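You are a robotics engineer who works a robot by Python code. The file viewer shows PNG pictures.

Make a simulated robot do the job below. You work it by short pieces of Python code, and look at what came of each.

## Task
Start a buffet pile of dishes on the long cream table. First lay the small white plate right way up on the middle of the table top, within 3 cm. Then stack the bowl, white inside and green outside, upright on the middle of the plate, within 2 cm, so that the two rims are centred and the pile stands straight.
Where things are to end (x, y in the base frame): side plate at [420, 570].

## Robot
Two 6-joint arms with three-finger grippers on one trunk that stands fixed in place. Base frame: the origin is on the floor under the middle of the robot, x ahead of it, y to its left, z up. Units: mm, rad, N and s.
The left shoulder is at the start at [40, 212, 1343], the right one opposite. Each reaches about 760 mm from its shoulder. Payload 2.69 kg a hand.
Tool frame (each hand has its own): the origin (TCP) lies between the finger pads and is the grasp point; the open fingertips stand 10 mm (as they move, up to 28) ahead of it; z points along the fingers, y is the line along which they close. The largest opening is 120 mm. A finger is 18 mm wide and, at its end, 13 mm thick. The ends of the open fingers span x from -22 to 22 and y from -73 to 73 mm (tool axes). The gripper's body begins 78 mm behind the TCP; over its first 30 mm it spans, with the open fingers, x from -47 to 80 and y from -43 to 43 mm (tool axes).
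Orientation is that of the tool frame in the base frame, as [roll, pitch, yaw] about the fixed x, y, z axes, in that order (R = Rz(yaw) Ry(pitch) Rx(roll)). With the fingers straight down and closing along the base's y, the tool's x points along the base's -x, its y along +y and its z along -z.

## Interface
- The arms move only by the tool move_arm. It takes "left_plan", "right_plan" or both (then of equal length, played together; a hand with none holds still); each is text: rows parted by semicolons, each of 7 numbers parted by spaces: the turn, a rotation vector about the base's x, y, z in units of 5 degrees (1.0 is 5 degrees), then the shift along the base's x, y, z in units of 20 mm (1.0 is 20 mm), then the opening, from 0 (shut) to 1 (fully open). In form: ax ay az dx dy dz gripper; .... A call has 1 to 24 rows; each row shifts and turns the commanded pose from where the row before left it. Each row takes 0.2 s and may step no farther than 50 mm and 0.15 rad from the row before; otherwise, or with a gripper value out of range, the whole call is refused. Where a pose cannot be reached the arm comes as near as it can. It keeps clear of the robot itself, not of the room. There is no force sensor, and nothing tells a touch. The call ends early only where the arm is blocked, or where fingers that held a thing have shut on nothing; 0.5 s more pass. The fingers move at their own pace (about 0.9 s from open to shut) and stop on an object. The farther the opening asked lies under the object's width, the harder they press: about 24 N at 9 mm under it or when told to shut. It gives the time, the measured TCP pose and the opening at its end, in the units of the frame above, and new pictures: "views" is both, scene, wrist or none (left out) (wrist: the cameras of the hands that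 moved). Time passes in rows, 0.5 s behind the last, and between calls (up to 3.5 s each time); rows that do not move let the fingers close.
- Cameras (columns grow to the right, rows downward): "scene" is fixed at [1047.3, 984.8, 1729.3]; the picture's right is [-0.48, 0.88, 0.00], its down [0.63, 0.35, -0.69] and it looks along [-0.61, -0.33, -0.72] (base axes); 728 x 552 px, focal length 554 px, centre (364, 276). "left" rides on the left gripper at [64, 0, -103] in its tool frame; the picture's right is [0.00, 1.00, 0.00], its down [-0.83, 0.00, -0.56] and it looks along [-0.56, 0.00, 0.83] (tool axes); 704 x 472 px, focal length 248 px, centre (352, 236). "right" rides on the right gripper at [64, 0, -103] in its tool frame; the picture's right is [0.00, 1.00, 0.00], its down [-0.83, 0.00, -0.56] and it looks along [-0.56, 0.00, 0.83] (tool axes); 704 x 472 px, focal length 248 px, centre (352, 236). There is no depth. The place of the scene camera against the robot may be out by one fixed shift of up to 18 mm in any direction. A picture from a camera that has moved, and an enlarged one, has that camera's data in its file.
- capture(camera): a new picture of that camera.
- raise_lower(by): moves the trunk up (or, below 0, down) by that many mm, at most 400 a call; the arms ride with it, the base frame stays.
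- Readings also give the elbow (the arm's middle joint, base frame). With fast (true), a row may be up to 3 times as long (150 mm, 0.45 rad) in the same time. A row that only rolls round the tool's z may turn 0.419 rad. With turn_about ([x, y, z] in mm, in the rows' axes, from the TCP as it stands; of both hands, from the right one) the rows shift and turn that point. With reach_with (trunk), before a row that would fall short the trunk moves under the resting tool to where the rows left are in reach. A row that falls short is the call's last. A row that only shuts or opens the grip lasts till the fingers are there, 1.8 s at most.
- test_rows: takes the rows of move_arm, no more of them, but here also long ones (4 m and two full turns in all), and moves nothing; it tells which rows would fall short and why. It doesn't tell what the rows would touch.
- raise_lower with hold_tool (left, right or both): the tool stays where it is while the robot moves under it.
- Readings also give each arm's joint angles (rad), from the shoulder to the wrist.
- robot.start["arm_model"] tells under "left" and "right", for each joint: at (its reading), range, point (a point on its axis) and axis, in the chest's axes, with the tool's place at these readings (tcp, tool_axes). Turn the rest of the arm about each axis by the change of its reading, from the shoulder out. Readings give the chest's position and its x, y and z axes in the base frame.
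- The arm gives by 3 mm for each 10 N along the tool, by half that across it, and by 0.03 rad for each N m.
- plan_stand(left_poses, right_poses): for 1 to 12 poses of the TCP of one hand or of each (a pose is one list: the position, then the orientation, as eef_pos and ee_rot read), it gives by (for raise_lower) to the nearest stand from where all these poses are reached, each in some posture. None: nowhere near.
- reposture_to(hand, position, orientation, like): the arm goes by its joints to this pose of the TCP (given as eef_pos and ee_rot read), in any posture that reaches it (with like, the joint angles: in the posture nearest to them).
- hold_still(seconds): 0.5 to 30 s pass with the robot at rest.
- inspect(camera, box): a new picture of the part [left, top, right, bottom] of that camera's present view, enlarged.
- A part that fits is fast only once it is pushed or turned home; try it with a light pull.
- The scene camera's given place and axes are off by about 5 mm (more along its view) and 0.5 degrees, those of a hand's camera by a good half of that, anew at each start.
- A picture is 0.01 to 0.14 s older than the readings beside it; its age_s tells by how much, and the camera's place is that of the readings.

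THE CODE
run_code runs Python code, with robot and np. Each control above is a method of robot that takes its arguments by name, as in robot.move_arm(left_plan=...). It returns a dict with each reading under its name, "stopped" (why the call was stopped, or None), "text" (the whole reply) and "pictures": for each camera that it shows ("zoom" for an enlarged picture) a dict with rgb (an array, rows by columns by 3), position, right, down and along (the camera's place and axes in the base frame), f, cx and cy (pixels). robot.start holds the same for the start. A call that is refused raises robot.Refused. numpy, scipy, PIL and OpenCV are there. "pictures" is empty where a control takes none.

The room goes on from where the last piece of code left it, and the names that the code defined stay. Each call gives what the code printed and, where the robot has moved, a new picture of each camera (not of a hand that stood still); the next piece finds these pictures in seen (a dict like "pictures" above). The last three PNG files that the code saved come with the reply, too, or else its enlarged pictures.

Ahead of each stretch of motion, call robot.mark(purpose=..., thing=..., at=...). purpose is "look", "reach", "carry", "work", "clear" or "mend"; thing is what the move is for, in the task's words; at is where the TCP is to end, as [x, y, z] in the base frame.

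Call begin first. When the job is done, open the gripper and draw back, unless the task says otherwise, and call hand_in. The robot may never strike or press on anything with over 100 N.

Request:
begin()

```text
The code runs in /workdir/runs/start0.
t: 0.0
left_eef_pos: [205.5, 712.9, 1059.7]
left_ee_rot: [-3.141, -0.002, -3.141]
left_width: 119.9
left_joint angles: [0.536, 1.302, 0.0, 0.471, 0.977, -1.599, -1.035]
left_elbow: [102.5, 497.5, 1288.0]
right_eef_pos: [440.3, -108.6, 909.9]
right_ee_rot: [3.141, -0.001, -3.141]
right_width: 119.9
right_joint angles: [0.513, -0.262, 0.0, 1.251, -0.232, -1.773, 0.084]
right_elbow: [203.7, -136.1, 1107.5]
trunk travel left (down, up): [-469.0, 29.0]
chest position: [1.2, 1.8, 1342.1]
chest axes: [[1.0, 0.0, -0.0002], [0.0, 1.0, -0.0003], [0.0002, 0.0003, 1.0]]
at 0 s; pictures: scene, right, left
```

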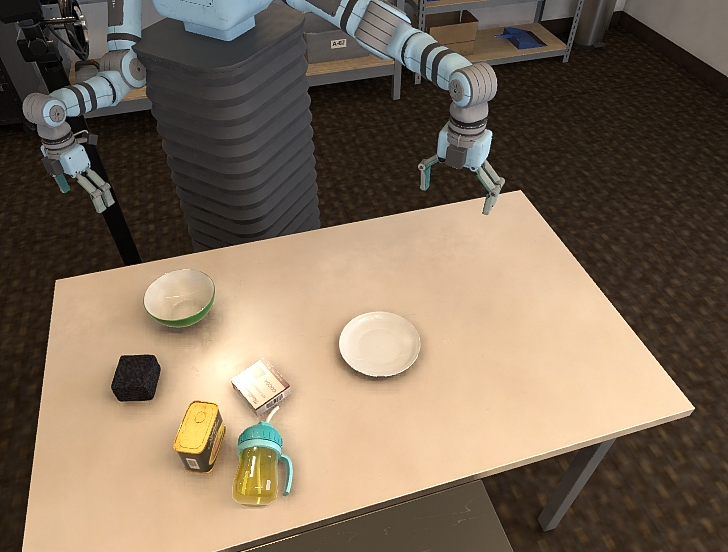

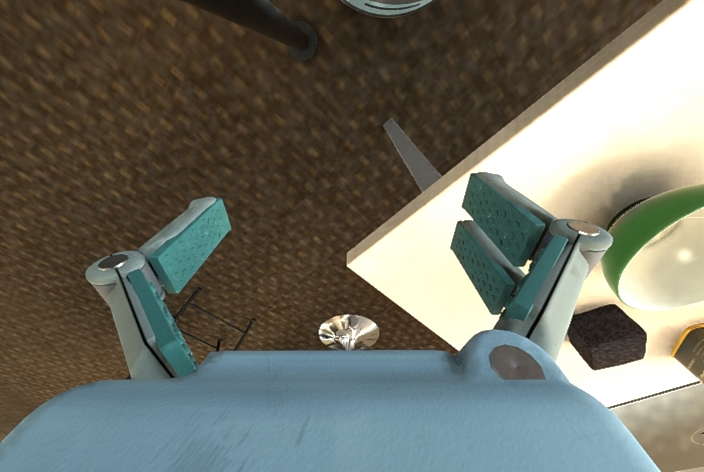

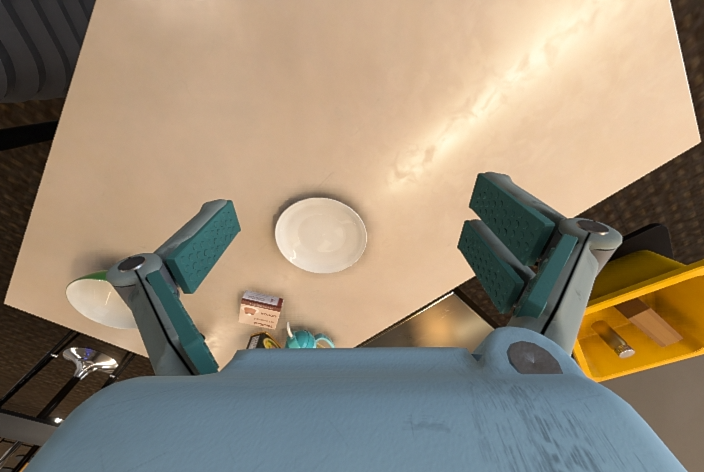

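```python
import json
s=robot.start
for k,v in s.items():
    if k not in('pictures','text'): print(k,v)
for c,p in s['pictures'].items():
    print(c,{k:v for k,v in p.items() if k!='rgb'})
z1=robot.inspect(camera='scene',box=[320,295,440,395])
z2=robot.inspect(camera='scene',box=[125,250,235,345])
z3=robot.inspect(camera='left',box=[260,180,380,290])
for z in(z1,z2,z3):
    print({k:(v if k!='rgb' else v.shape) for k,v in z['pictures']['zoom'].items()})
```

```text
stopped None
t 0.0
left_eef_pos [205.5, 712.9, 1059.7]
left_ee_rot [-3.141, -0.002, -3.141]
left_width 119.9
left_joint angles [0.536, 1.302, 0.0, 0.471, 0.977, -1.599, -1.035]
left_elbow [102.5, 497.5, 1288.0]
right_eef_pos [440.3, -108.6, 909.9]
right_ee_rot [3.141, -0.001, -3.141]
right_width 119.9
right_joint angles [0.513, -0.262, 0.0, 1.251, -0.232, -1.773, 0.084]
right_elbow [203.7, -136.1, 1107.5]
trunk travel left (down, up) [-469.0, 29.0]
chest position [1.2, 1.8, 1342.1]
chest axes [[1.0, 0.0, -0.0002], [0.0, 1.0, -0.0003], [0.0002, 0.0003, 1.0]]
arm_model {'left': {'at': [0.53512, 1.30149, 0.0, 0.47037, 0.97756, -1.5982, -1.03463], 'range': [[-1.15192, 2.96706], [-0.40143, 2.56563], [0.0, 0.0], [0.03491, 2.51327], [-2.86234, 2.86234], [-2.00713, 2.00713], [-3.00197, 3.00197]], 'point': [[39.8, 146.9, 0.2], [39.8, 211.6, 0.2], [51.7, 296.4, -19.9], [103.4, 494.2, -52.7], [122.9, 572.0, -66.1], [205.9, 711.6, -61.6], [205.9, 711.6, -116.6]], 'axis': [[0.0, -1.0, -0.0003], [0.8601, -0.0002, 0.5101], [0.0, 0.0, 0.0], [0.4917, -0.2658, -0.8292], [-0.5108, -0.8592, -0.0275], [0.8596, -0.511, -0.0007], [0.0006, -0.0004, 1.0]], 'slides': [False, False, False, False, False, False, False], 'tcp': [205.8, 711.6, -282.0], 'tool_axes': [[-1.0, 0.0002, 0.0006], [0.0002, 1.0, 0.0004], [-0.0006, 0.0004, -1.0]]},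 'right': {'at': [0.51278, -0.2625, 0.0, 1.25105, -0.23265, -1.77343, 0.0836], 'range': [[-1.15192, 2.96706], [-0.40143, 2.56563], [0.0, 0.0], [0.03491, 2.51327], [-2.86234, 2.86234], [-2.00713, 2.00713], [-3.00197, 3.00197]], 'point': [[39.8, -147.8, 0.1], [39.8, -212.5, 0.0], [81.5, -189.7, -74.0], [202.9, -136.3, -233.0], [282.4, -123.3, -244.0], [440.9, -110.0, -211.3], [440.9, -110.0, -266.3]], 'axis': [[0.0, -1.0, -0.0003], [-0.8713, 0.0002, -0.4908], [0.0, 0.0, 0.0], [0.1274, -0.9657, -0.2265], [0.9761, 0.0815, 0.2015], [0.0833, -0.9965, -0.0006], [0.0001, 0.0006, -1.0]], 'slides': [False, False, False, False, False, False, False], 'tcp': [441.0, -109.9, -431.7], 'tool_axes': [[-1.0, 0.0001, -0.0001], [0.0001, 1.0, 0.0006], [0.0001, 0.0006, -1.0]]}}
scene {'position': array([1047.3,  984.8, 1729.3]), 'right': array([-0.4816,  0.8764,  0.    ]), 'down': array([ 0.6332,  0.348 , -0.6913]), 'along': array([-0.6059, -0.3329, -0.7226]), 'f': 554.3, 'cx': 364.0, 'cy': 276.0, 'age_s': 0.054}
right {'position': array([ 377.6, -108.6, 1013.8]), 'right': array([-4.8e-03,  1.0e+00, -1.0e-04]), 'down': array([0.8314, 0.0041, 0.5557]), 'along': array([ 0.5557,  0.0026, -0.8314]), 'f': 248.1, 'cx': 352.0, 'cy': 236.0, 'age_s': 0.048}
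left {'position': array([ 142.5,  712.7, 1162.7]), 'right': array([5.9e-03, 1.0e+00, 6.0e-04]), 'down': array([ 0.8306, -0.0052,  0.5568]), 'along': array([ 0.5568, -0.0028, -0.8306]), 'f': 248.1, 'cx': 352.0, 'cy': 236.0, 'age_s': 0.035}
{'position': array([1047.3,  984.8, 1729.3]), 'right': array([-0.4816,  0.8764,  0.    ]), 'down': array([ 0.6332,  0.348 , -0.6913]), 'along': array([-0.6059, -0.3329, -0.7226]), 'f': 3060.0, 'cx': 275.7, 'cy': -104.9, 'age_s': 0.054, 'rgb': (552, 728, 3)}
{'position': array([1047.3,  984.8, 1729.3]), 'right': array([-0.4816,  0.8764,  0.    ]), 'down': array([ 0.6332,  0.348 , -0.6913]), 'along': array([-0.6059, -0.3329, -0.7226]), 'f': 3221.1, 'cx': 1433.1, 'cy': 151.1, 'age_s': 0.054, 'rgb': (552, 728, 3)}
{'position': array([ 142.5,  712.7, 1162.7]), 'right': array([5.9e-03, 1.0e+00, 6.0e-04]), 'down': array([ 0.8306, -0.0052,  0.5568]), 'along': array([ 0.5568, -0.0028, -0.8306]), 'f': 1064.7, 'cx': 489.3, 'cy': 240.3, 'age_s': 0.035, 'rgb': (472, 704, 3)}
at 0 s; pictures: 002_zoom.png, 003_zoom.png, 004_zoom.png
```

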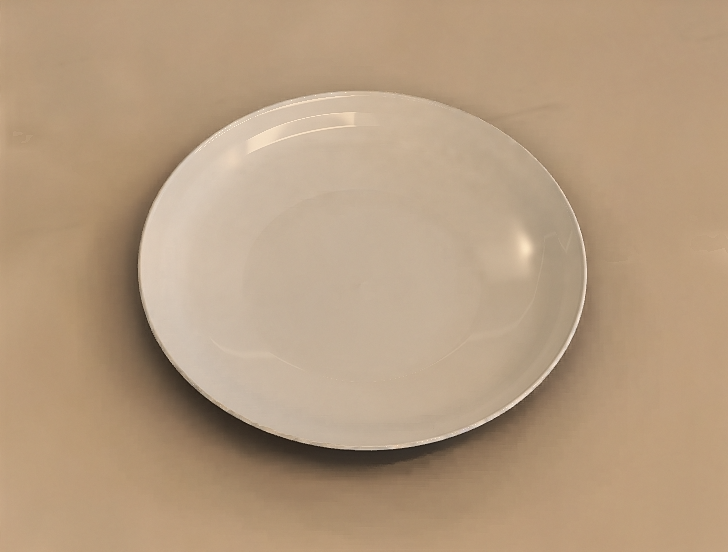

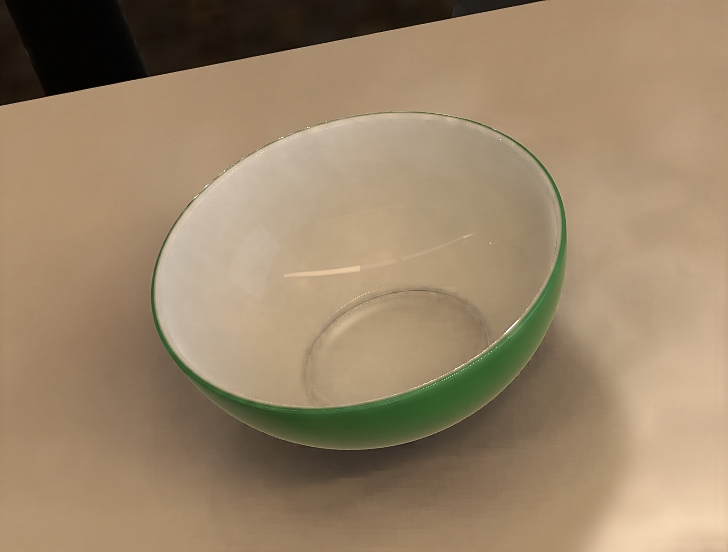

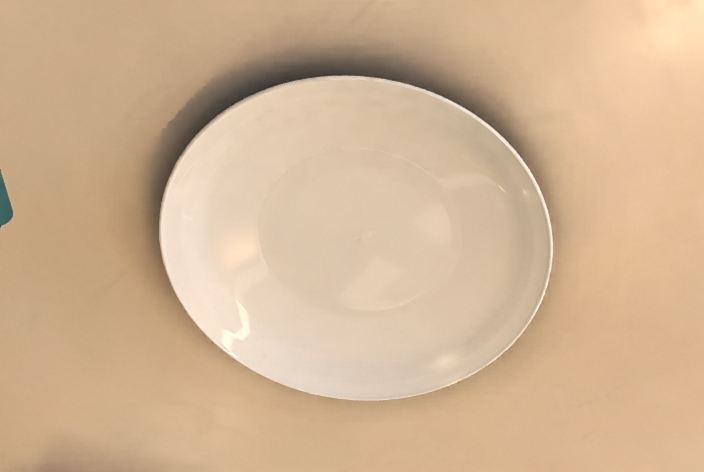

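```python
from PIL import Image, ImageDraw
import cv2
from scipy.optimize import least_squares
from scipy.spatial.transform import Rotation as Rot
def ray(p,u,v):
    d=np.array(p['along'])+np.array(p['right'])*(u-p['cx'])/p['f']+np.array(p['down'])*(v-p['cy'])/p['f']
    return np.array(p['position'],float),d/np.linalg.norm(d)
def onz(p,u,v,z):
    o,d=ray(p,u,v); return o+d*(z-o[2])/d[2]
def proj(p,X):
    X=np.atleast_2d(X)-np.array(p['position'])
    w=X@p['along']
    return np.c_[p['cx']+p['f']*(X@p['right'])/w,p['cy']+p['f']*(X@p['down'])/w]
def tri(*rs):
    A=np.zeros((3,3));b=np.zeros(3)
    for o,d in rs:
        M=np.eye(3)-np.outer(d,d);A+=M;b+=M@o
    X=np.linalg.solve(A,b)
    return X,[round(np.linalg.norm(np.cross(X-o,d)),1) for o,d in rs]
P0=s['pictures']
S,L,Rr=P0['scene'],P0['left'],P0['right']
print(tri(ray(S,55.5,280),ray(L,5,303),ray(Rr,348,264)))
print(tri(ray(S,693,409),ray(L,700,141)))
Z1,Z2,Z3=[z['pictures']['zoom'] for z in (z1,z2,z3)]
print(tri(ray(Z1,366,286),ray(Z3,360,239)))
z4=robot.inspect(camera='right',box=[584,170,704,330]); Z4=z4['pictures']['zoom']
z5=robot.inspect(camera='left',box=[50,250,170,350]); Z5=z5['pictures']['zoom']
```

```text
(array([ 598.60926437, -113.50336768,  756.39297989]), [np.float64(3.5), np.float64(4.7), np.float64(2.7)])
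(array([ 237.89788242, 1278.61933674,  748.66480322]), [np.float64(6.7), np.float64(6.7)])
(array([405.61953211, 662.64336915, 764.67481381]), [np.float64(9.4), np.float64(9.4)])
at 0 s; pictures: 005_zoom.png, 006_zoom.png
```

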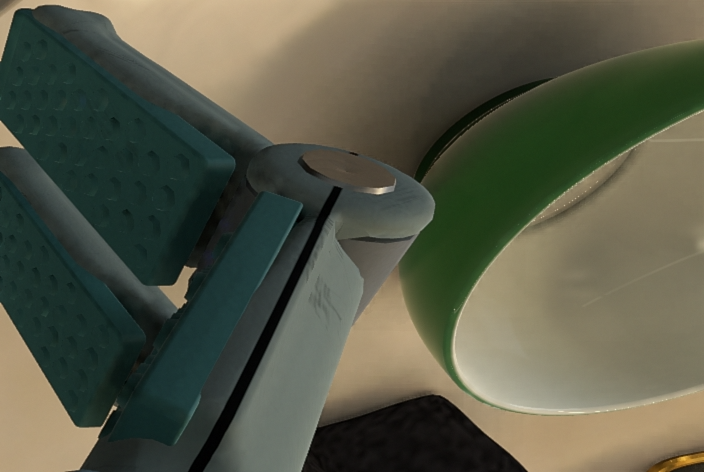

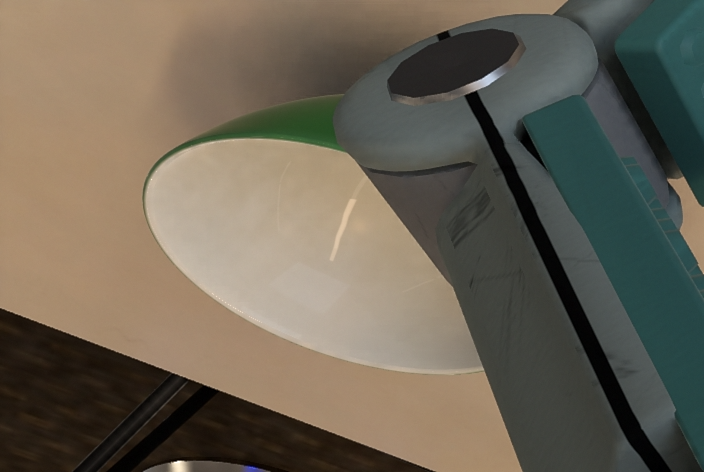

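```python
def zoom(cam,c,h=30):
    asp=728/552 if cam=='scene' else 704/472
    W,H=(728,552) if cam=='scene' else (704,472)
    w=h*asp
    l=min(max(c[0]-w,0),W-2*w); t=min(max(c[1]-h,0),H-2*h)
    return robot.inspect(camera=cam,box=[int(l),int(t),int(l+2*w),int(t+2*h)])['pictures']['zoom']
zs=[zoom('scene',(55,280),46),zoom('scene',(521,190),46),zoom('scene',(693,409),46),zoom('left',(5,303),40),zoom('left',(700,141),40),zoom('right',(348,263),40)]
def sheet(zs,name,cols=2):
    rows=(len(zs)+cols-1)//cols
    im=Image.new('RGB',(728*cols,552*rows))
    for i,z in enumerate(zs): im.paste(Image.fromarray(z['rgb']),(728*(i%cols),552*(i//cols)))
    im.save(name)
sheet(zs[:2],'a.png');sheet(zs[2:4],'b.png');sheet(zs[4:],'c.png')
```

```text
at 0 s; pictures: a.png, b.png, c.png
```

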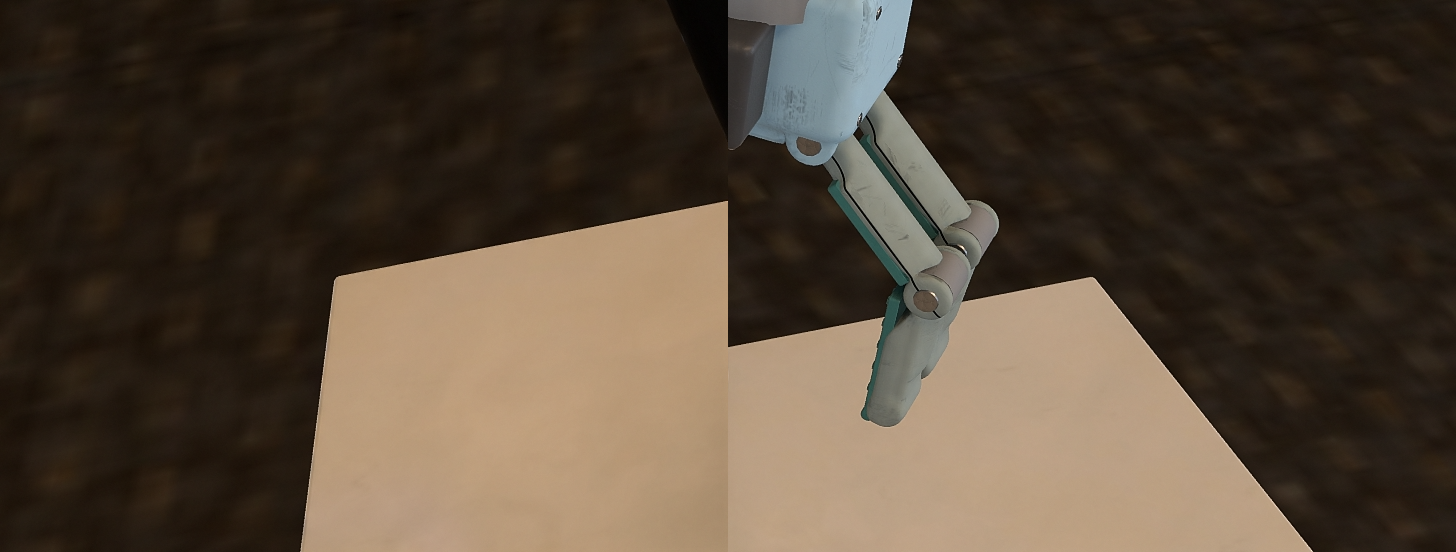

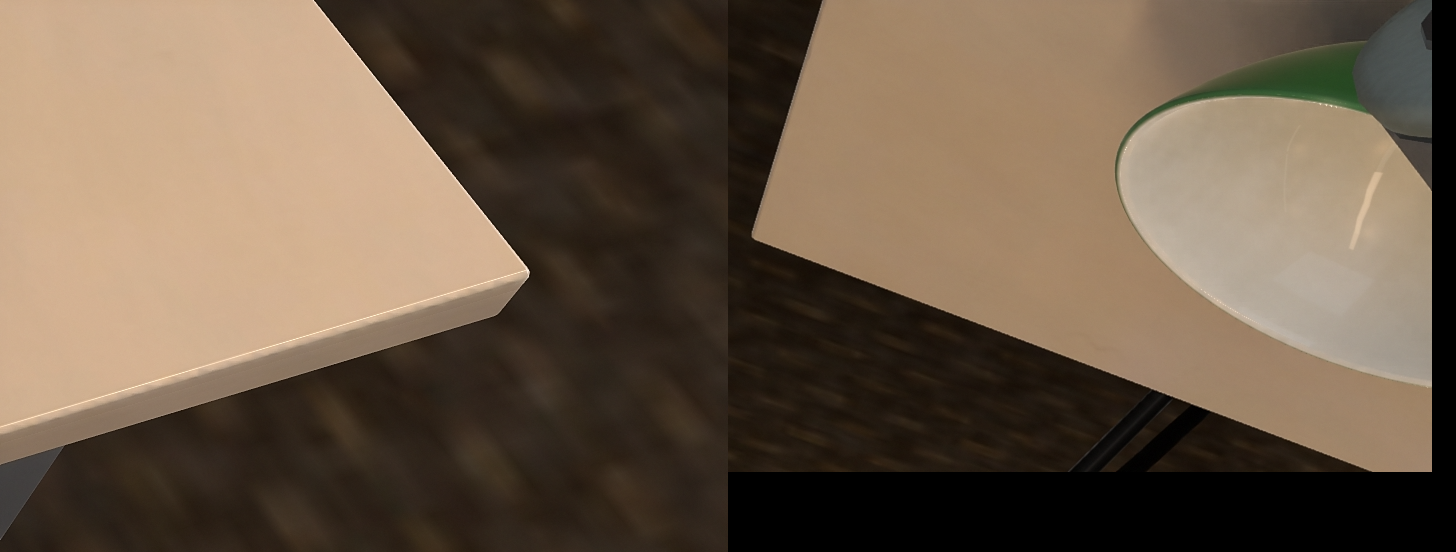

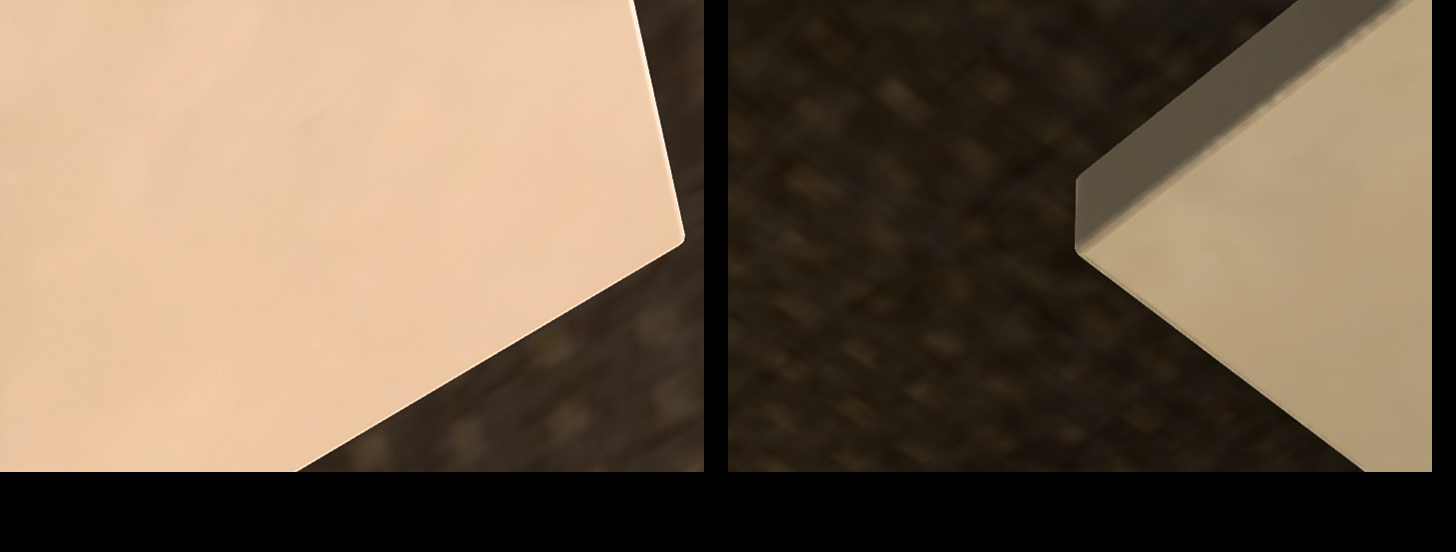

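```python
plS=[(138,268),(146,218),(175,169),(230,124),(290,99),(355,91),(420,98),(480,119),(535,159),(572,208),(587,268),(578,322),(545,376),(490,419),(430,443),(365,450),(300,442),(240,419),(185,376),(150,322)]
plL=[(159,232),(168,181),(198,134),(250,96),(300,80),(350,75),(420,87),(480,119),(525,165),(547,208),(553,250),(542,298),(510,345),(460,381),(410,397),(365,401),(300,391),(240,361),(195,318),(168,274)]
bwS=[(151,297),(160,253),(191,201),(240,160),(300,131),(360,115),(410,111),(470,120),(520,144),(552,180),(566,225),(559,268),(530,313),(490,350),(440,379),(380,401),(320,409),(260,403),(210,385),(172,352)]
bwL=[(143,200),(152,172),(185,147),(240,138),(300,142),(340,150),(158,243),(200,288),(260,327),(330,356),(400,372),(470,373)]
bwR=[(700,110),(640,142),(580,182),(525,228),(480,277),(455,320),(451,355),(465,390),(510,411),(570,414),(640,406),(700,393)]
def refine(p,pts,rad=4):
    g=cv2.GaussianBlur(p['rgb'].astype(float),(0,0),1.0)
    e=cv2.fitEllipse(np.array(pts,np.float32)); 
    return np.array(pts,float)
def adj(p,x):
    q=dict(p);Rm=Rot.from_rotvec(x[3:6]).as_matrix()
    q['position']=np.array(p['position'])+x[:3]
    for k in('right','down','along'): q[k]=Rm@np.array(p[k])
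    return q
def circ_res(p,pts,c,r):
    th=np.linspace(0,2*np.pi,1440)
    uv=proj(p,np.c_[c[0]+r*np.cos(th),c[1]+r*np.sin(th),np.full_like(th,c[2])])
    out=[]
    for q in np.array(pts,float):
        i=np.argmin(((uv[:-1]-q)**2).sum(1)); t=uv[i+1]-uv[i]; t/=np.linalg.norm(t)
        d=q-uv[i]; out.append(d[0]*t[1]-d[1]*t[0])
    return np.array(out)
def corners(t):
    cx,cy,z,a,l,w=t; u=np.array([np.cos(a),np.sin(a),0]);v=np.array([-np.sin(a),np.cos(a),0]);c=np.array([cx,cy,z])
    return [c-u*l/2+v*w/2,c+u*l/2+v*w/2,c+u*l/2-v*w/2,c-u*l/2-v*w/2]
def res(x):
    cs,cl,cr=x[0:6],x[6:12],x[12:18];t=x[18:24];pl=x[24:28];bw=x[28:32]
    A,B,C,D=corners(t)
    r=[cs[:3]/11,cs[3:]/0.007,cl[:3]/3,cl[3:]/0.005,cr[:3]/3,cr[3:]/0.005]
    for p,c,X,uv in[(zs[0],cs,A,(335,276)),(zs[1],cs,B,(366,277)),(zs[2],cs,C,(529,271)),(zs[3],cl,A,(23,238)),(zs[4],cl,C,(686,241)),(zs[5],cr,A,(348,253))]:
        r.append((proj(adj(p,c),X)[0]-uv)/3)
    r+=[circ_res(adj(Z1,cs),plS,pl[:3],pl[3])/2,circ_res(adj(Z3,cl),plL,pl[:3],pl[3])/2]
    r+=[circ_res(adj(Z2,cs),bwS,bw[:3],bw[3])/3,circ_res(adj(Z5,cl),bwL,bw[:3],bw[3])/3,circ_res(adj(Z4,cr),bwR,bw[:3],bw[3])/3]
    return np.concatenate(r)
print(onz(S,521,190,750),onz(S,179,296,820))
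x0=np.r_[np.zeros(18),420,570,750,np.radians(135),1250,750,405,660,775,85,570,130,820,80]
sol=least_squares(res,x0,x_scale=np.r_[[1,1,1,.001,.001,.001]*3,1,1,1,.001,np.ones(10)]);x=sol.x
np.set_printoptions(precision=3,suppress=True,linewidth=150)
print(x[:18].reshape(3,6));print('table',x[18:24]);print('plate',x[24:28]);print('bowl',x[28:32]);print(sol.cost);print(sol.fun)
print(np.sqrt(np.diag(np.linalg.inv(sol.jac.T@sol.jac))))
X0=x.copy()
```

```text
[-290.40697783  764.12600092  750.        ] [533.59998099 239.34371363 820.        ]
[[ -7.105 -12.66  -10.719  -0.004   0.001   0.   ]
 [ -1.492   1.747   0.895   0.002  -0.      0.   ]
 [  2.021  -0.805  -0.097   0.002  -0.002  -0.003]]
table [ 418.167  573.443  760.006    2.358 1227.133  721.777]
plate [404.829 656.643 780.466  85.176]
bowl [529.942 232.544 829.952  74.606]
8.149932410868995
[-0.646 -1.151 -0.974 -0.631  0.113  0.047 -0.497  0.582  0.298  0.488 -0.041  0.057  0.674 -0.268 -0.032  0.453 -0.445 -0.516 -0.146  0.13  -0.099
  0.204 -0.01  -0.001 -0.173 -0.047  0.06  -0.004  0.103 -0.061 -0.431 -0.668 -0.198  0.206 -0.048  0.308  0.377  0.072  0.291 -0.483 -0.508 -0.151
  0.198  0.299 -0.206  0.034  0.014 -0.001  0.405  0.252 -0.416  0.031  0.35   0.15   0.238 -0.296 -0.538  0.073  0.258 -0.193 -0.125  0.531  0.694
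 -0.073 -0.347 -0.591 -0.664  0.299  1.013 -0.049 -0.598 -0.181 -0.507 -0.227  0.197  0.186  0.079  0.209  0.248  0.286 -0.531 -0.894 -0.226 -0.016
  0.249 -0.06  -0.014  0.235  0.003  0.023 -0.278 -0.028 -0.093  0.433  0.458  0.296 -0.133  0.047  0.149  0.269  0.342  0.481 -0.345 -0.129  0.278
  0.597  0.343 -0.148  0.194 -0.605  0.011  0.763  0.569 -0.181]
[5.241 5.308 4.874 0.003 0.002 0.004 2.541 2.743 2.368 0.002 0.004 0.003 2.505 2.876 2.458 0.004 0.004 0.004 2.541 2.921 3.094 0.003 6.232 3.926
 2.514 2.617 2.912 0.458 2.762 2.481 2.678 0.426]
at 0 s; pictures: none, as the robot has not moved
```

```python
za=zoom('left',(175,250),65); zb=zoom('left',(535,250),90); zc=zoom('scene',(460,175),50); zd=zoom('scene',(80,175),50)
sheet([za,zb],'a.png');sheet([zc,zd],'b.png')
def enh(p,sg=12,k=8):
    g=p['rgb'].astype(float).mean(2); g=cv2.GaussianBlur(g,(0,0),1.0); h=g-cv2.GaussianBlur(g,(0,0),sg)
    return {'rgb':np.repeat(np.clip(128+k*h,0,255).astype(np.uint8)[...,None],3,2)}
sheet([enh(Z1,6,25),enh(Z3,6,25)],'c.png')
```

```text
at 0 s; pictures: a.png, b.png, c.png
```

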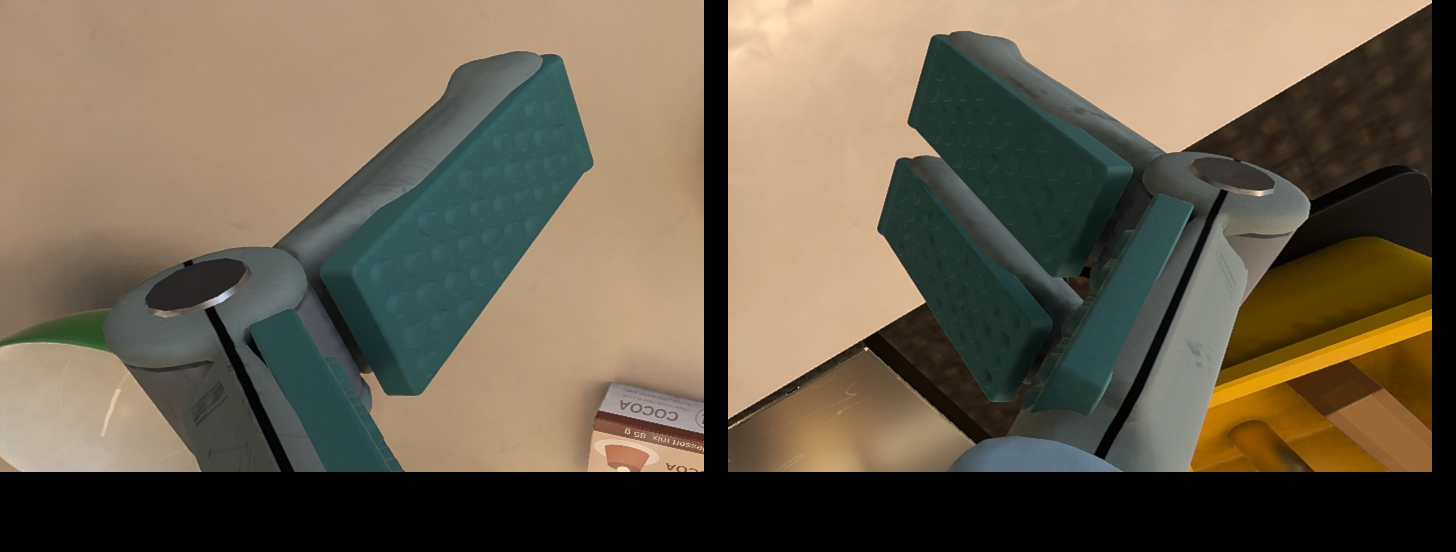

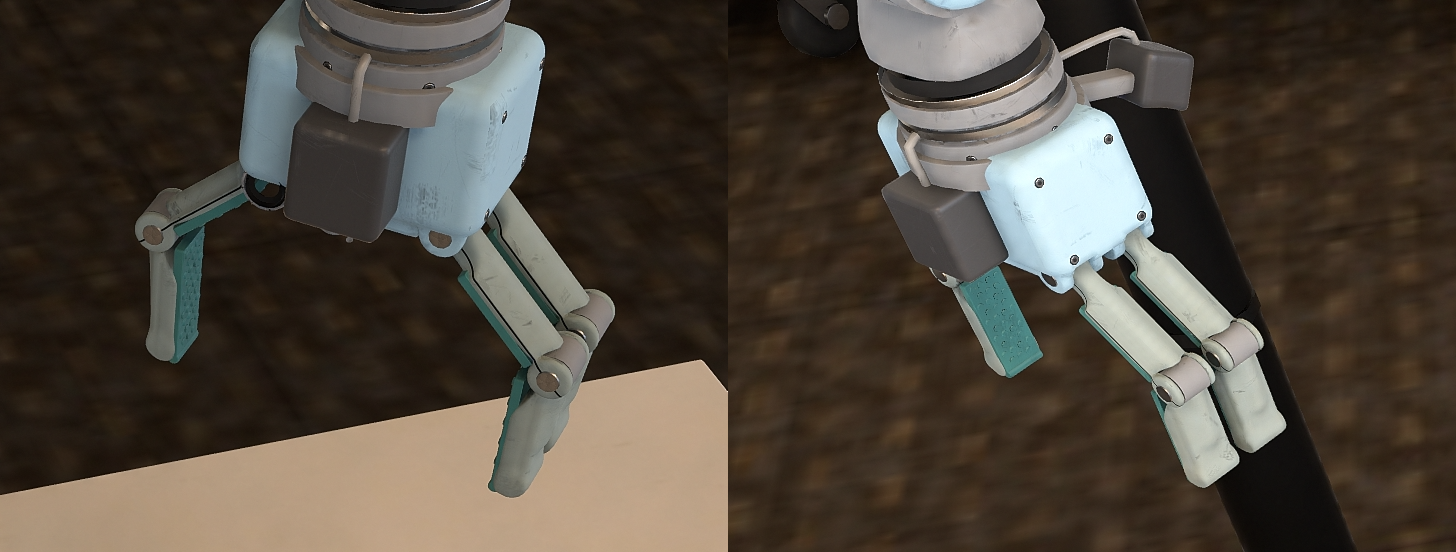

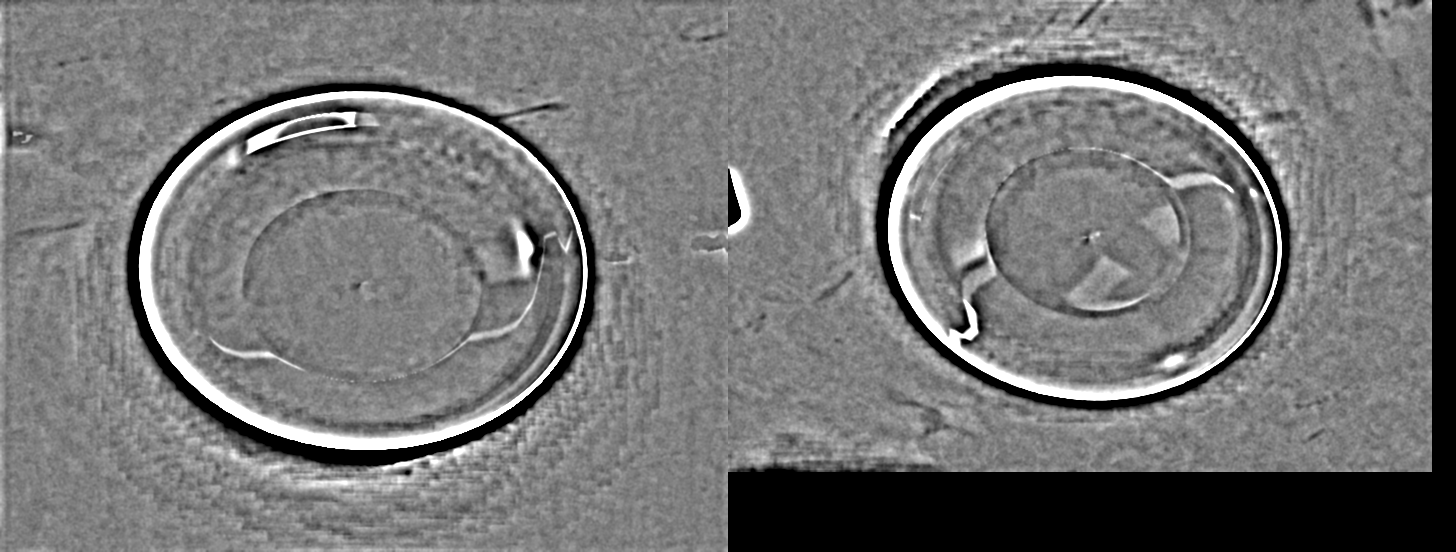

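```python
cs,cl,cr=X0[0:6],X0[6:12],X0[12:18]
A1,A3,A2=adj(Z1,cs),adj(Z3,cl),adj(Z2,cs)
print('centre',tri(ray(A1,361,286),ray(A3,361,238)))
wS=[(243,285),(256,240),(290,206),(350,189),(410,199),(470,250),(482,290),(468,340),(420,373),(370,381),(303,370),(272,352)]
wL=[(258,232),(270,190),(305,159),(352,148),(400,158),(445,187),(461,230),(447,275),(410,304),(370,312),(320,303),(275,270)]
f=least_squares(lambda c:np.r_[circ_res(A1,wS,c[:3],c[3]),circ_res(A3,wL,c[:3],c[3])],[405,657,765,44]);print('well',f.x,f.cost)
rS=[(543,255),(538,290),(522,326),(209,339)]; rL=[(200,195),(215,165),(504,190),(242,135),(238,302)]
pc=X0[24:26]
f=least_squares(lambda c:np.r_[circ_res(A1,rS,[*pc,c[0]],c[1]),circ_res(A3,rL,[*pc,c[0]],c[1])],[770,68]);print('ring',f.x,f.fun)
# bowl floor
bf=[(305,372),(318,335),(350,305),(400,289),(450,294),(482,318),(489,338),(312,400)]
bc=X0[28:30]
f=least_squares(lambda c:circ_res(A2,bf,[*bc,c[0]],c[1]),[768,35]);print('bowl floor',f.x,f.fun)
f=least_squares(lambda c:circ_res(adj(Z4,cr),[(418,172),(440,138),(480,106),(520,86),(552,78)],[*bc,c[0]],c[1]),[762,38]);print('bowl foot',f.x,f.fun)
# fingers in the tool frame
Rl=Rot.from_euler('xyz',s['left_ee_rot']).as_matrix(); pl_=np.array(s['left_eef_pos'])
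def tool_ray(p,u,v,Rm=Rl,t=pl_):
    o,d=ray(p,u,v); return Rm.T@(o-t),Rm.T@d
def tp(p,u,v,ax,val,**k):
    o,d=tool_ray(p,u,v,**k); return o+d*(val-o[ax])/d[ax]
for uv in[(560,57),(593,165),(352,270),(422,394)]: print('single pad',tp(za,*uv,1,-60))
for uv in[(204,37),(180,124),(169,160),(150,231),(388,172),(330,277)]: print('double pad',tp(zb,*uv,1,60))
print('knuckle1',tp(za,197,283,0,10),'knuckle2',tp(zb,505,174,0,24))
zcs=adj(zc,cs)
print(tri(tool_ray(zcs,152,235),tool_ray(za,197,283)))
print('scene knuckles',tp(zcs,152,235,0,-10),tp(zcs,547,382,0,-24),'pivot',tp(zcs,440,240,0,-24),'tips',tp(zcs,174,362,0,-9),tp(zcs,492,490,0,-22))
print('pivot',tp(L,534,357,0,24))
```

```text
centre (array([405.851, 656.791, 766.098]), [np.float64(0.2), np.float64(0.2)])
well [404.584 656.556 765.369  45.557] 64.95427015720918
ring [773.67   68.634] [-4.219  3.001  9.293  6.864 -6.678 -5.586 -2.834 -5.78   5.807]
bowl floor [771.341  34.785] [ 0.261 -0.068 -1.441 -0.026  1.122  1.09   0.545 -1.661]
bowl foot [760.284  34.079] [ 0.348 -0.116  0.098 -0.376 -0.03 ]
single pad [  9.455 -60.      8.929]
single pad [ -8.06  -60.      8.951]
single pad [ 10.642 -60.    -38.174]
single pad [ -6.336 -60.    -37.593]
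double pad [21.07  60.    12.306]
double pad [ 3.425 60.    11.979]
double pad [-4.983 60.    12.246]
double pad [-22.755  60.     11.698]
double pad [ 22.833  60.    -37.792]
double pad [  6.094  60.    -37.156]
knuckle1 [ 10.    -73.958 -39.139] knuckle2 [ 24.     71.118 -40.258]
(array([  4.144, -79.604, -31.12 ]), [np.float64(2.4), np.float64(2.4)])
scene knuckles [-10.    -72.365 -39.785] [-24.     75.552 -40.487] pivot [-24.     32.445 -81.695] tips [ -9.    -60.278  11.122] [-22.     64.084  11.154]
pivot [ 24.     29.269 -80.339]
at 0 s; pictures: none, as the robot has not moved
```

```python
def Rgrip(az,phi):
    az,phi=np.radians(az),np.radians(phi)
    a=np.array([np.cos(az),np.sin(az),0]);up=np.array([0,0,1.])
    z=np.cos(phi)*a-np.sin(phi)*up; y=np.sin(phi)*a+np.cos(phi)*up
    return Rot.from_matrix(np.c_[np.cross(y,z),y,z])
def avec(az): return np.array([np.cos(np.radians(az)),np.sin(np.radians(az)),0])
def pose(p,R): return [float(v) for v in p]+[float(v) for v in R.as_euler('xyz')]
def at(c,az,r,z): return np.array([c[0],c[1],z])-r*avec(az)
goal=np.array([420,570.])
for az in(20,35,50):
    ps=[pose(at(pc,az,95,786),Rgrip(az,28)),pose(at(goal,az,95,786),Rgrip(az,28)),pose(at(goal,az,150,800),Rgrip(az,28))]
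    print(az,robot.plan_stand(left_poses=ps)['text'])
ps=[pose(at(bc,10,75,828),Rgrip(10,70)),pose(at(goal,40,75,834),Rgrip(40,70))]
print(robot.plan_stand(left_poses=ps)['text'])
def rowtxt(p0,R0,seq):
    out=[]
    for p,R,w in seq:
        rv=np.degrees((R*R0.inv()).as_rotvec())/5; d=(np.array(p)-p0)/20
        out.append(' '.join('%.4f'%v for v in[*rv,*d,w/120])); p0,R0=np.array(p),R
    return '; '.join(out)
cp,cR=np.array(s['left_eef_pos']),Rot.from_euler('xyz',s['left_ee_rot'])
for az in(20,35,50):
    print(az,robot.test_rows(left_plan=rowtxt(cp,cR,[(at(pc,az,135,815),Rgrip(az,28),20),(at(pc,az,95,786),Rgrip(az,28),20),(at(goal,az,95,786),Rgrip(az,28),20),(at(goal,az,150,810),Rgrip(az,28),20)]))['text'])
for n,uv in dict(sponge=(136,377),cocoa=(260,385),can=(200,440),cup=(258,470)).items(): print(n,onz(adj(S,cs),*uv,790))
ze=robot.inspect(camera='scene',box=[0,0,300,230])
```

```text
20 by: -100.0
35 by: -200.0
50 by: -200.0
by: -100.0
20 left hand would fall short: row 1, 2, 3, 4 (row 1: the arm can't take that pose from this posture; short by 256.0 mm and 1.484 rad; another posture of the arm reaches the last pose; with reach_with the robot looks for a place from which the rows are in reach)
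35 left hand would fall short: row 1, 2, 3, 4 (row 1: the arm can't take that pose from this posture; short by 273.0 mm and 1.326 rad; another posture of the arm reaches the last pose; with reach_with the robot looks for a place from which the rows are in reach)
50 left hand would fall short: row 1, 2, 3, 4 (row 1: the arm can't take that pose from this posture; short by 296.0 mm and 1.204 rad; another posture of the arm reaches the last pose; with reach_with the robot looks for a place from which the rows are in reach)
sponge [718.541 276.072 790.   ]
cocoa [615.596 502.801 790.   ]
can [762.412 476.673 790.   ]
cup [757.73  602.637 790.   ]
at 0 s; pictures: scene, 024_zoom.png
```

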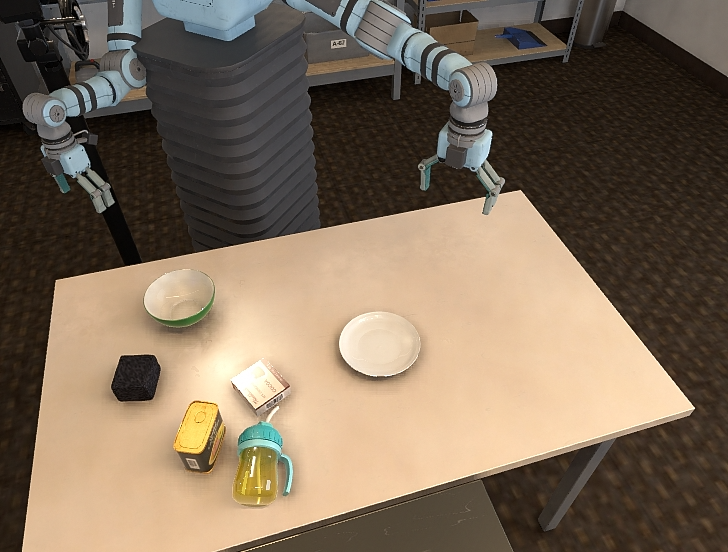

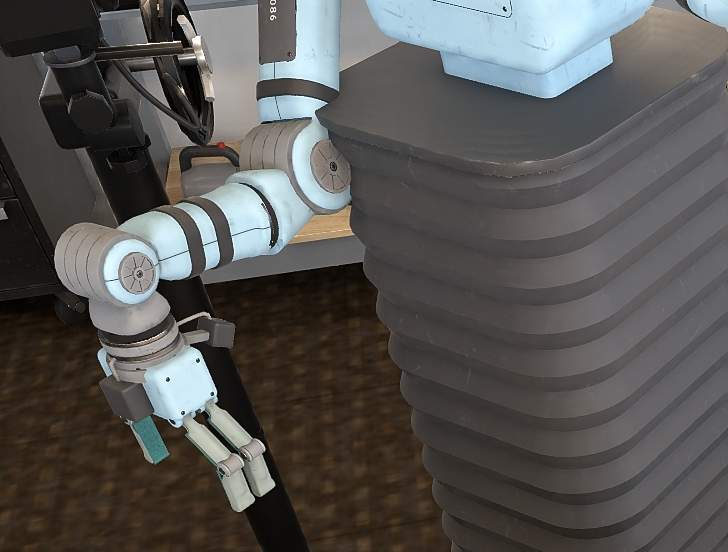

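```python
M=s['arm_model']['left'];qa=np.array(M['at']);rng=np.array(M['range']);PT=np.array(M['point']);AX=np.array(M['axis'])
idx=[0,1,3,4,5,6]
def fk(q,ch):
    Rm=np.eye(3);t=np.zeros(3);pts=[]
    for i in range(7):
        pts.append(Rm@PT[i]+t+ch)
        if i==2: continue
        Ri=Rot.from_rotvec(AX[i]/np.linalg.norm(AX[i])*(q[i]-qa[i])).as_matrix()
        t=Rm@(PT[i]-Ri@PT[i])+t; Rm=Rm@Ri
    return Rm@np.array(M['tcp'])+t+ch,Rot.from_matrix(Rm@np.array(M['tool_axes']).T),np.array(pts)
def ik(p,R,q0,ch):
    def f(v):
        q=np.zeros(7);q[idx]=v;pp,RR,_=fk(q,ch)
        return np.r_[pp-p,200*(RR*R.inv()).as_rotvec()]
    r=least_squares(f,np.clip(np.array(q0)[idx],rng[idx,0]+1e-3,rng[idx,1]-1e-3),bounds=(rng[idx,0],rng[idx,1]))
    q=np.zeros(7);q[idx]=r.x;return q,np.linalg.norm(r.fun)
from scipy.spatial.transform import Slerp
def follow(keys,q,ch,n=10,show=True):
    p0,R0,_=fk(q,ch)
    for p,R in keys:
        sl=Slerp([0,1],Rot.concatenate([R0,R]));worst=0;tr=np.zeros(7)
        for u in np.linspace(0,1,n+1)[1:]:
            qn,e=ik(p0+(p-p0)*u,sl(u),q,ch);worst=max(worst,e);tr+=abs(qn-q);q=qn
        pts=fk(q,ch)[2]
        if show: print('  err %.0f'%worst,q[idx].round(2),'travel %.2f'%tr.max(),'elbow',pts[3].round(),'wrist',pts[5].round())
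        p0,R0=p,R
    return q
ch0=np.array(s['chest position']);q0=np.array(s['left_joint angles'])
for dz in(-100,-160):
  for az in(0,20,40):
    print(dz,az)
    follow([(at(pc,az,135,815),Rgrip(az,28)),(at(pc,az,95,786),Rgrip(az,28)),(at(goal,az,95,786),Rgrip(az,28)),(at(goal,az,135,805),Rgrip(az,28)),(at(bc,0,95,900),Rgrip(0,70)),(at(bc,0,75,828),Rgrip(0,70)),(at(goal,20,75,834),Rgrip(20,70))],q0,ch0+[0,0,dz])
```

```text
-100 0
  err 67 [-0.33  1.09  0.78  2.5  -0.64 -3.  ] travel 2.25 elbow [  23.  474. 1106.] wrist [135. 642. 975.]
  err 66 [-0.19  0.99  0.76  2.34 -0.55 -3.  ] travel 0.16 elbow [  37.  459. 1080.] wrist [159. 620. 950.]
  err 59 [-0.38  0.94  1.15  2.37 -0.29 -3.  ] travel 0.38 elbow [   2.  451. 1072.] wrist [166. 551. 928.]
  err 58 [-0.56  1.05  1.27  2.5  -0.2  -3.  ] travel 0.17 elbow [ -13.  467. 1103.] wrist [147. 552. 946.]
  err 36 [ 0.32  0.08  1.95  0.09 -1.92 -1.54] travel 3.94 elbow [159. 238. 974.] wrist [ 360.  233. 1107.]
  err 0 [ 0.28  0.07  1.69  0.07 -1.62 -1.56] travel 0.31 elbow [148. 233. 969.] wrist [ 380.  233. 1035.]
  err 0 [-0.13  1.07  1.45  0.99 -1.05 -1.29] travel 1.00 elbow [  50.  470. 1098.] wrist [ 279.  519. 1041.]
-100 20
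  err 48 [-0.68  0.99  1.24  1.11  0.33 -1.46] travel 2.81 elbow [ -39.  458. 1099.] wrist [ 95. 544. 919.]
  err 0 [-0.33  0.85  0.93  0.24  0.3  -0.79] travel 0.88 elbow [   4.  433. 1050.] wrist [133. 558. 890.]
  err 0 [-0.47  0.77  1.36  1.76  0.19 -2.38] travel 1.58 elbow [ -30.  417. 1042.] wrist [148. 471. 890.]
  err 0 [-0.69  0.85  1.56  1.89  0.35 -2.41] travel 0.22 elbow [ -61.  434. 1076.] wrist [110. 457. 909.]
  err 72 [-1.06  2.57  2.06  2.71  0.36 -1.73] travel 1.90 elbow [ 269.  373. 1339.] wrist [ 313.  325. 1107.]
  err 105 [-1.15  2.57  1.95  2.5   0.32 -1.53] travel 0.21 elbow [ 277.  373. 1317.] wrist [ 324.  339. 1084.]
  err 85 [-1.15  1.98  1.53  1.25 -0.12 -0.51] travel 3.17 elbow [ 159.  482. 1265.] wrist [ 269.  516. 1054.]
-100 40
  err 40 [-0.56  0.82  1.59 -0.66 -0.62  0.27] travel 3.34 elbow [ -42.  429. 1059.] wrist [152. 445. 919.]
  err 0 [-0.33  0.73  1.29 -0.73 -0.42  0.22] travel 0.30 elbow [  -4.  409. 1027.] wrist [183. 471. 890.]
  err 0 [-0.34  0.55  1.54 -0.68 -0.63 -0.04] travel 0.26 elbow [-16. 366. 997.] wrist [198. 384. 890.]
  err 0 [-0.49  0.55  1.75 -0.69 -0.75 -0.04] travel 0.21 elbow [ -51.  367. 1008.] wrist [168. 358. 909.]
  err 0 [ 0.32  0.08  1.95  0.09 -1.92 -1.54] travel 1.50 elbow [159. 238. 974.] wrist [ 360.  233. 1107.]
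  err 0 [ 0.28  0.07  1.69  0.07 -1.62 -1.56] travel 0.31 elbow [148. 233. 969.] wrist [ 380.  233. 1035.]
  err 0 [-0.13  1.07  1.45  0.99 -1.05 -1.29] travel 1.00 elbow [  50.  470. 1098.] wrist [ 279.  519. 1041.]
-160 0
  err 65 [-0.32  1.2   0.68  2.61 -0.85 -3.  ] travel 2.14 elbow [  33.  487. 1073.] wrist [132. 676. 962.]
  err 63 [-0.26  1.12  0.78  2.49 -0.66 -3.  ] travel 0.20 elbow [  35.  477. 1051.] wrist [159. 647. 933.]
  err 50 [-0.51  1.12  1.28  2.57 -0.24 -3.  ] travel 0.49 elbow [   3.  477. 1058.] wrist [175. 563. 914.]
  err 72 [-0.58  1.21  1.22  2.68 -0.36 -3.  ] travel 0.13 elbow [   6.  487. 1080.] wrist [165. 588. 929.]
  err 64 [-0.87  2.57  2.12  2.86  0.22 -1.84] travel 3.90 elbow [ 247.  373. 1319.] wrist [ 323.  319. 1097.]
  err 83 [-1.1   2.57  1.98  2.51  0.34 -1.55] travel 0.35 elbow [ 273.  373. 1268.] wrist [ 324.  335. 1036.]
  err 61 [-0.8   1.8   1.6   1.47 -0.46 -0.93] travel 3.14 elbow [ 108.  499. 1209.] wrist [ 279.  519. 1041.]
-160 20
  err 67 [-1.15  1.4   1.51  1.81  0.68 -1.69] travel 2.28 elbow [   6.  502. 1136.] wrist [ 95. 544. 917.]
  err 0 [-0.64  1.09  1.28  1.3   0.26 -1.55] travel 0.51 elbow [ -18.  473. 1057.] wrist [133. 558. 890.]
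  err 0 [-0.68  1.02  1.65  2.26  0.39 -2.63] travel 1.07 elbow [ -35.  463. 1045.] wrist [148. 471. 890.]
  err 0 [-0.98  1.2   1.82  2.15  0.65 -2.34] travel 0.30 elbow [ -32.  487. 1100.] wrist [110. 457. 909.]
  err 64 [-0.87  2.57  2.12  2.86  0.22 -1.84] travel 1.62 elbow [ 247.  373. 1319.] wrist [ 323.  319. 1097.]
  err 83 [-1.1   2.57  1.98  2.51  0.34 -1.55] travel 0.35 elbow [ 273.  373. 1268.] wrist [ 324.  335. 1036.]
  err 61 [-0.8   1.8   1.6   1.47 -0.46 -0.93] travel 3.14 elbow [ 108.  499. 1209.] wrist [ 279.  519. 1041.]
-160 40
  err 54 [-0.78  1.13  1.84 -0.52 -0.85  0.45] travel 3.16 elbow [ -27.  479. 1075.] wrist [152. 445. 919.]
  err 0 [-0.51  0.94  1.59 -0.48 -0.62  0.19] travel 0.27 elbow [ -19.  451. 1019.] wrist [183. 471. 890.]
  err 0 [-0.44  0.71  1.82 -0.48 -0.83 -0.11] travel 0.31 elbow [-28. 404. 969.] wrist [198. 384. 890.]
  err 0 [-0.58  0.73  2.01 -0.52 -0.96 -0.06] travel 0.20 elbow [-55. 410. 985.] wrist [168. 358. 909.]
  err 22 [ 0.38  0.14  2.07  0.19 -2.01 -1.48] travel 1.42 elbow [174. 255. 923.] wrist [ 349.  242. 1088.]
  err 18 [ 0.36  0.07  1.84  0.08 -1.84 -1.55] travel 0.23 elbow [169. 235. 918.] wrist [ 380.  233. 1035.]
  err 0 [-0.28  1.34  1.6   1.18 -0.98 -1.12] travel 1.27 elbow [  49.  499. 1111.] wrist [ 279.  519. 1041.]
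at 0 s; pictures: none, as the robot has not moved
```

```python
ch=ch0+[0,0,-100]
for az in(40,50,60):
    print(az)
    qp,e=ik(at(pc,az,135,810),Rgrip(az,28),[-.5,.8,0,1.6,-.6,-.6,.3],ch)
    print(qp,e)
    for u in np.linspace(0,1,9):
        p,R,pts=fk(q0+(qp-q0)*u,ch);print('   ',p.round(),R.as_matrix()[:,2].round(2),'r to plate',np.linalg.norm(p[:2]-pc).round())
    follow([(at(pc,az,95,786),Rgrip(az,28)),(at(goal,az,95,786),Rgrip(az,28)),(at(goal,az,135,805),Rgrip(az,28)),(at(bc,-25,90,880),Rgrip(-25,70)),(at(bc,-25,75,828),Rgrip(-25,70)),(at(goal,20,75,834),Rgrip(20,70))],qp,ch)
Sa=adj(S,cs)
for z in(1100,1150,1200): print(z,[onz(Sa,*uv,z).round() for uv in[(131,47),(205,68),(245,66),(303,18)]])
```

```text
40
[-0.549  0.805  0.     1.571 -0.682 -0.606  0.273] 2.8852891546989284e-13
    [207. 713. 961.] [-0.  0. -1.] r to plate 206.0
    [197. 743. 936.] [-0.17  0.24 -0.96] r to plate 225.0
    [200. 766. 919.] [-0.24  0.47 -0.85] r to plate 233.0
    [215. 778. 905.] [-0.21  0.66 -0.72] r to plate 225.0
    [239. 772. 890.] [-0.08  0.79 -0.6 ] r to plate 202.0
    [266. 747. 871.] [ 0.11  0.85 -0.52] r to plate 166.0
    [288. 703. 849.] [ 0.32  0.82 -0.47] r to plate 125.0
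    [301. 642. 827.] [ 0.52  0.72 -0.46] r to plate 104.0
    [301. 570. 810.] [ 0.68  0.57 -0.47] r to plate 135.0
  err 0 [-0.33  0.73  1.29 -0.73 -0.42  0.22] travel 0.28 elbow [  -4.  409. 1027.] wrist [183. 471. 890.]
  err 0 [-0.34  0.55  1.54 -0.68 -0.63 -0.04] travel 0.26 elbow [-16. 366. 997.] wrist [198. 384. 890.]
  err 0 [-0.49  0.55  1.75 -0.69 -0.75 -0.04] travel 0.21 elbow [ -51.  367. 1008.] wrist [168. 358. 909.]
  err 0 [ 0.34  0.33  1.76  0.49 -1.76 -1.89] travel 1.85 elbow [160. 308. 990.] wrist [ 380.  302. 1087.]
  err 0 [ 0.33  0.26  1.57  0.41 -1.58 -1.98] travel 0.19 elbow [159. 289. 983.] wrist [ 394.  296. 1035.]
  err 0 [-0.13  1.07  1.45  0.99 -1.05 -1.29] travel 0.80 elbow [  50.  470. 1098.] wrist [ 279.  519. 1041.]
50
[-0.398  0.663  0.     1.617 -0.578 -0.826  0.055] 2.4591998859829337e-13
    [207. 713. 961.] [-0.  0. -1.] r to plate 206.0
    [207. 730. 930.] [-0.16  0.2  -0.97] r to plate 211.0
    [215. 742. 905.] [-0.23  0.39 -0.89] r to plate 208.0
    [231. 744. 882.] [-0.21  0.57 -0.79] r to plate 194.0
    [253. 732. 861.] [-0.11  0.7  -0.7 ] r to plate 170.0
    [277. 706. 841.] [ 0.04  0.78 -0.62] r to plate 137.0
    [297. 665. 824.] [ 0.22  0.8  -0.56] r to plate 108.0
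    [312. 613. 813.] [ 0.4   0.76 -0.51] r to plate 103.0
    [318. 553. 810.] [ 0.57  0.68 -0.47] r to plate 135.0
  err 0 [-0.23  0.63  1.34 -0.62 -0.65  0.06] travel 0.28 elbow [  14.  387. 1006.] wrist [219. 435. 890.]
  err 0 [-0.22  0.42  1.53 -0.72 -0.82 -0.1 ] travel 0.21 elbow [ 10. 333. 975.] wrist [234. 348. 890.]
  err 0 [-0.34  0.38  1.74 -0.73 -0.93 -0.15] travel 0.21 elbow [-23. 322. 976.] wrist [208. 318. 909.]
  err 0 [ 0.34  0.33  1.76  0.49 -1.76 -1.89] travel 1.74 elbow [160. 308. 990.] wrist [ 380.  302. 1087.]
  err 0 [ 0.33  0.26  1.57  0.41 -1.58 -1.98] travel 0.19 elbow [159. 289. 983.] wrist [ 394.  296. 1035.]
  err 0 [-0.13  1.07  1.45  0.99 -1.05 -1.29] travel 0.80 elbow [  50.  470. 1098.] wrist [ 279.  519. 1041.]
60
[-0.223  0.518  0.     1.581 -0.608 -1.015 -0.047] 3.0804447789514924e-13
    [207. 713. 961.] [-0.  0. -1.] r to plate 206.0
    [212. 721. 925.] [-0.16  0.16 -0.97] r to plate 203.0
    [224. 723. 894.] [-0.23  0.34 -0.91] r to plate 193.0
    [242. 718. 867.] [-0.23  0.5  -0.83] r to plate 174.0
    [264. 702. 843.] [-0.15  0.64 -0.75] r to plate 148.0
    [288. 675. 824.] [-0.03  0.73 -0.68] r to plate 118.0
    [310. 637. 810.] [ 0.13  0.78 -0.61] r to plate 97.0
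    [327. 590. 805.] [ 0.29  0.79 -0.54] r to plate 102.0
    [337. 540. 810.] [ 0.44  0.76 -0.47] r to plate 135.0
  err 0 [-0.09  0.53  1.3  -0.64 -0.84  0.01] travel 0.28 elbow [ 45. 361. 987.] wrist [260. 406. 890.]
  err 0 [-0.08  0.31  1.45 -0.8  -0.99 -0.09] travel 0.22 elbow [ 46. 302. 962.] wrist [275. 319. 890.]
  err 0 [-0.17  0.24  1.65 -0.83 -1.09 -0.17] travel 0.20 elbow [ 20. 283. 957.] wrist [255. 285. 909.]
  err 0 [ 0.34  0.33  1.76  0.49 -1.76 -1.89] travel 1.73 elbow [160. 308. 990.] wrist [ 380.  302. 1087.]
  err 0 [ 0.33  0.26  1.57  0.41 -1.58 -1.98] travel 0.19 elbow [159. 289. 983.] wrist [ 394.  296. 1035.]
  err 0 [-0.13  1.07  1.45  0.99 -1.05 -1.29] travel 0.80 elbow [  50.  470. 1098.] wrist [ 279.  519. 1041.]
1100 [array([  89., -239., 1100.]), array([  90.,    7., 1100.]), array([  36.,   86., 1100.]), array([-279.,   49., 1100.])]
1150 [array([ 166., -141., 1150.]), array([ 167.,   85., 1150.]), array([ 117.,  157., 1150.]), array([-172.,  123., 1150.])]
1200 [array([ 243.,  -43., 1200.]), array([ 244.,  163., 1200.]), array([ 198.,  229., 1200.]), array([ -66.,  198., 1200.])]
at 0 s; pictures: none, as the robot has not moved
```

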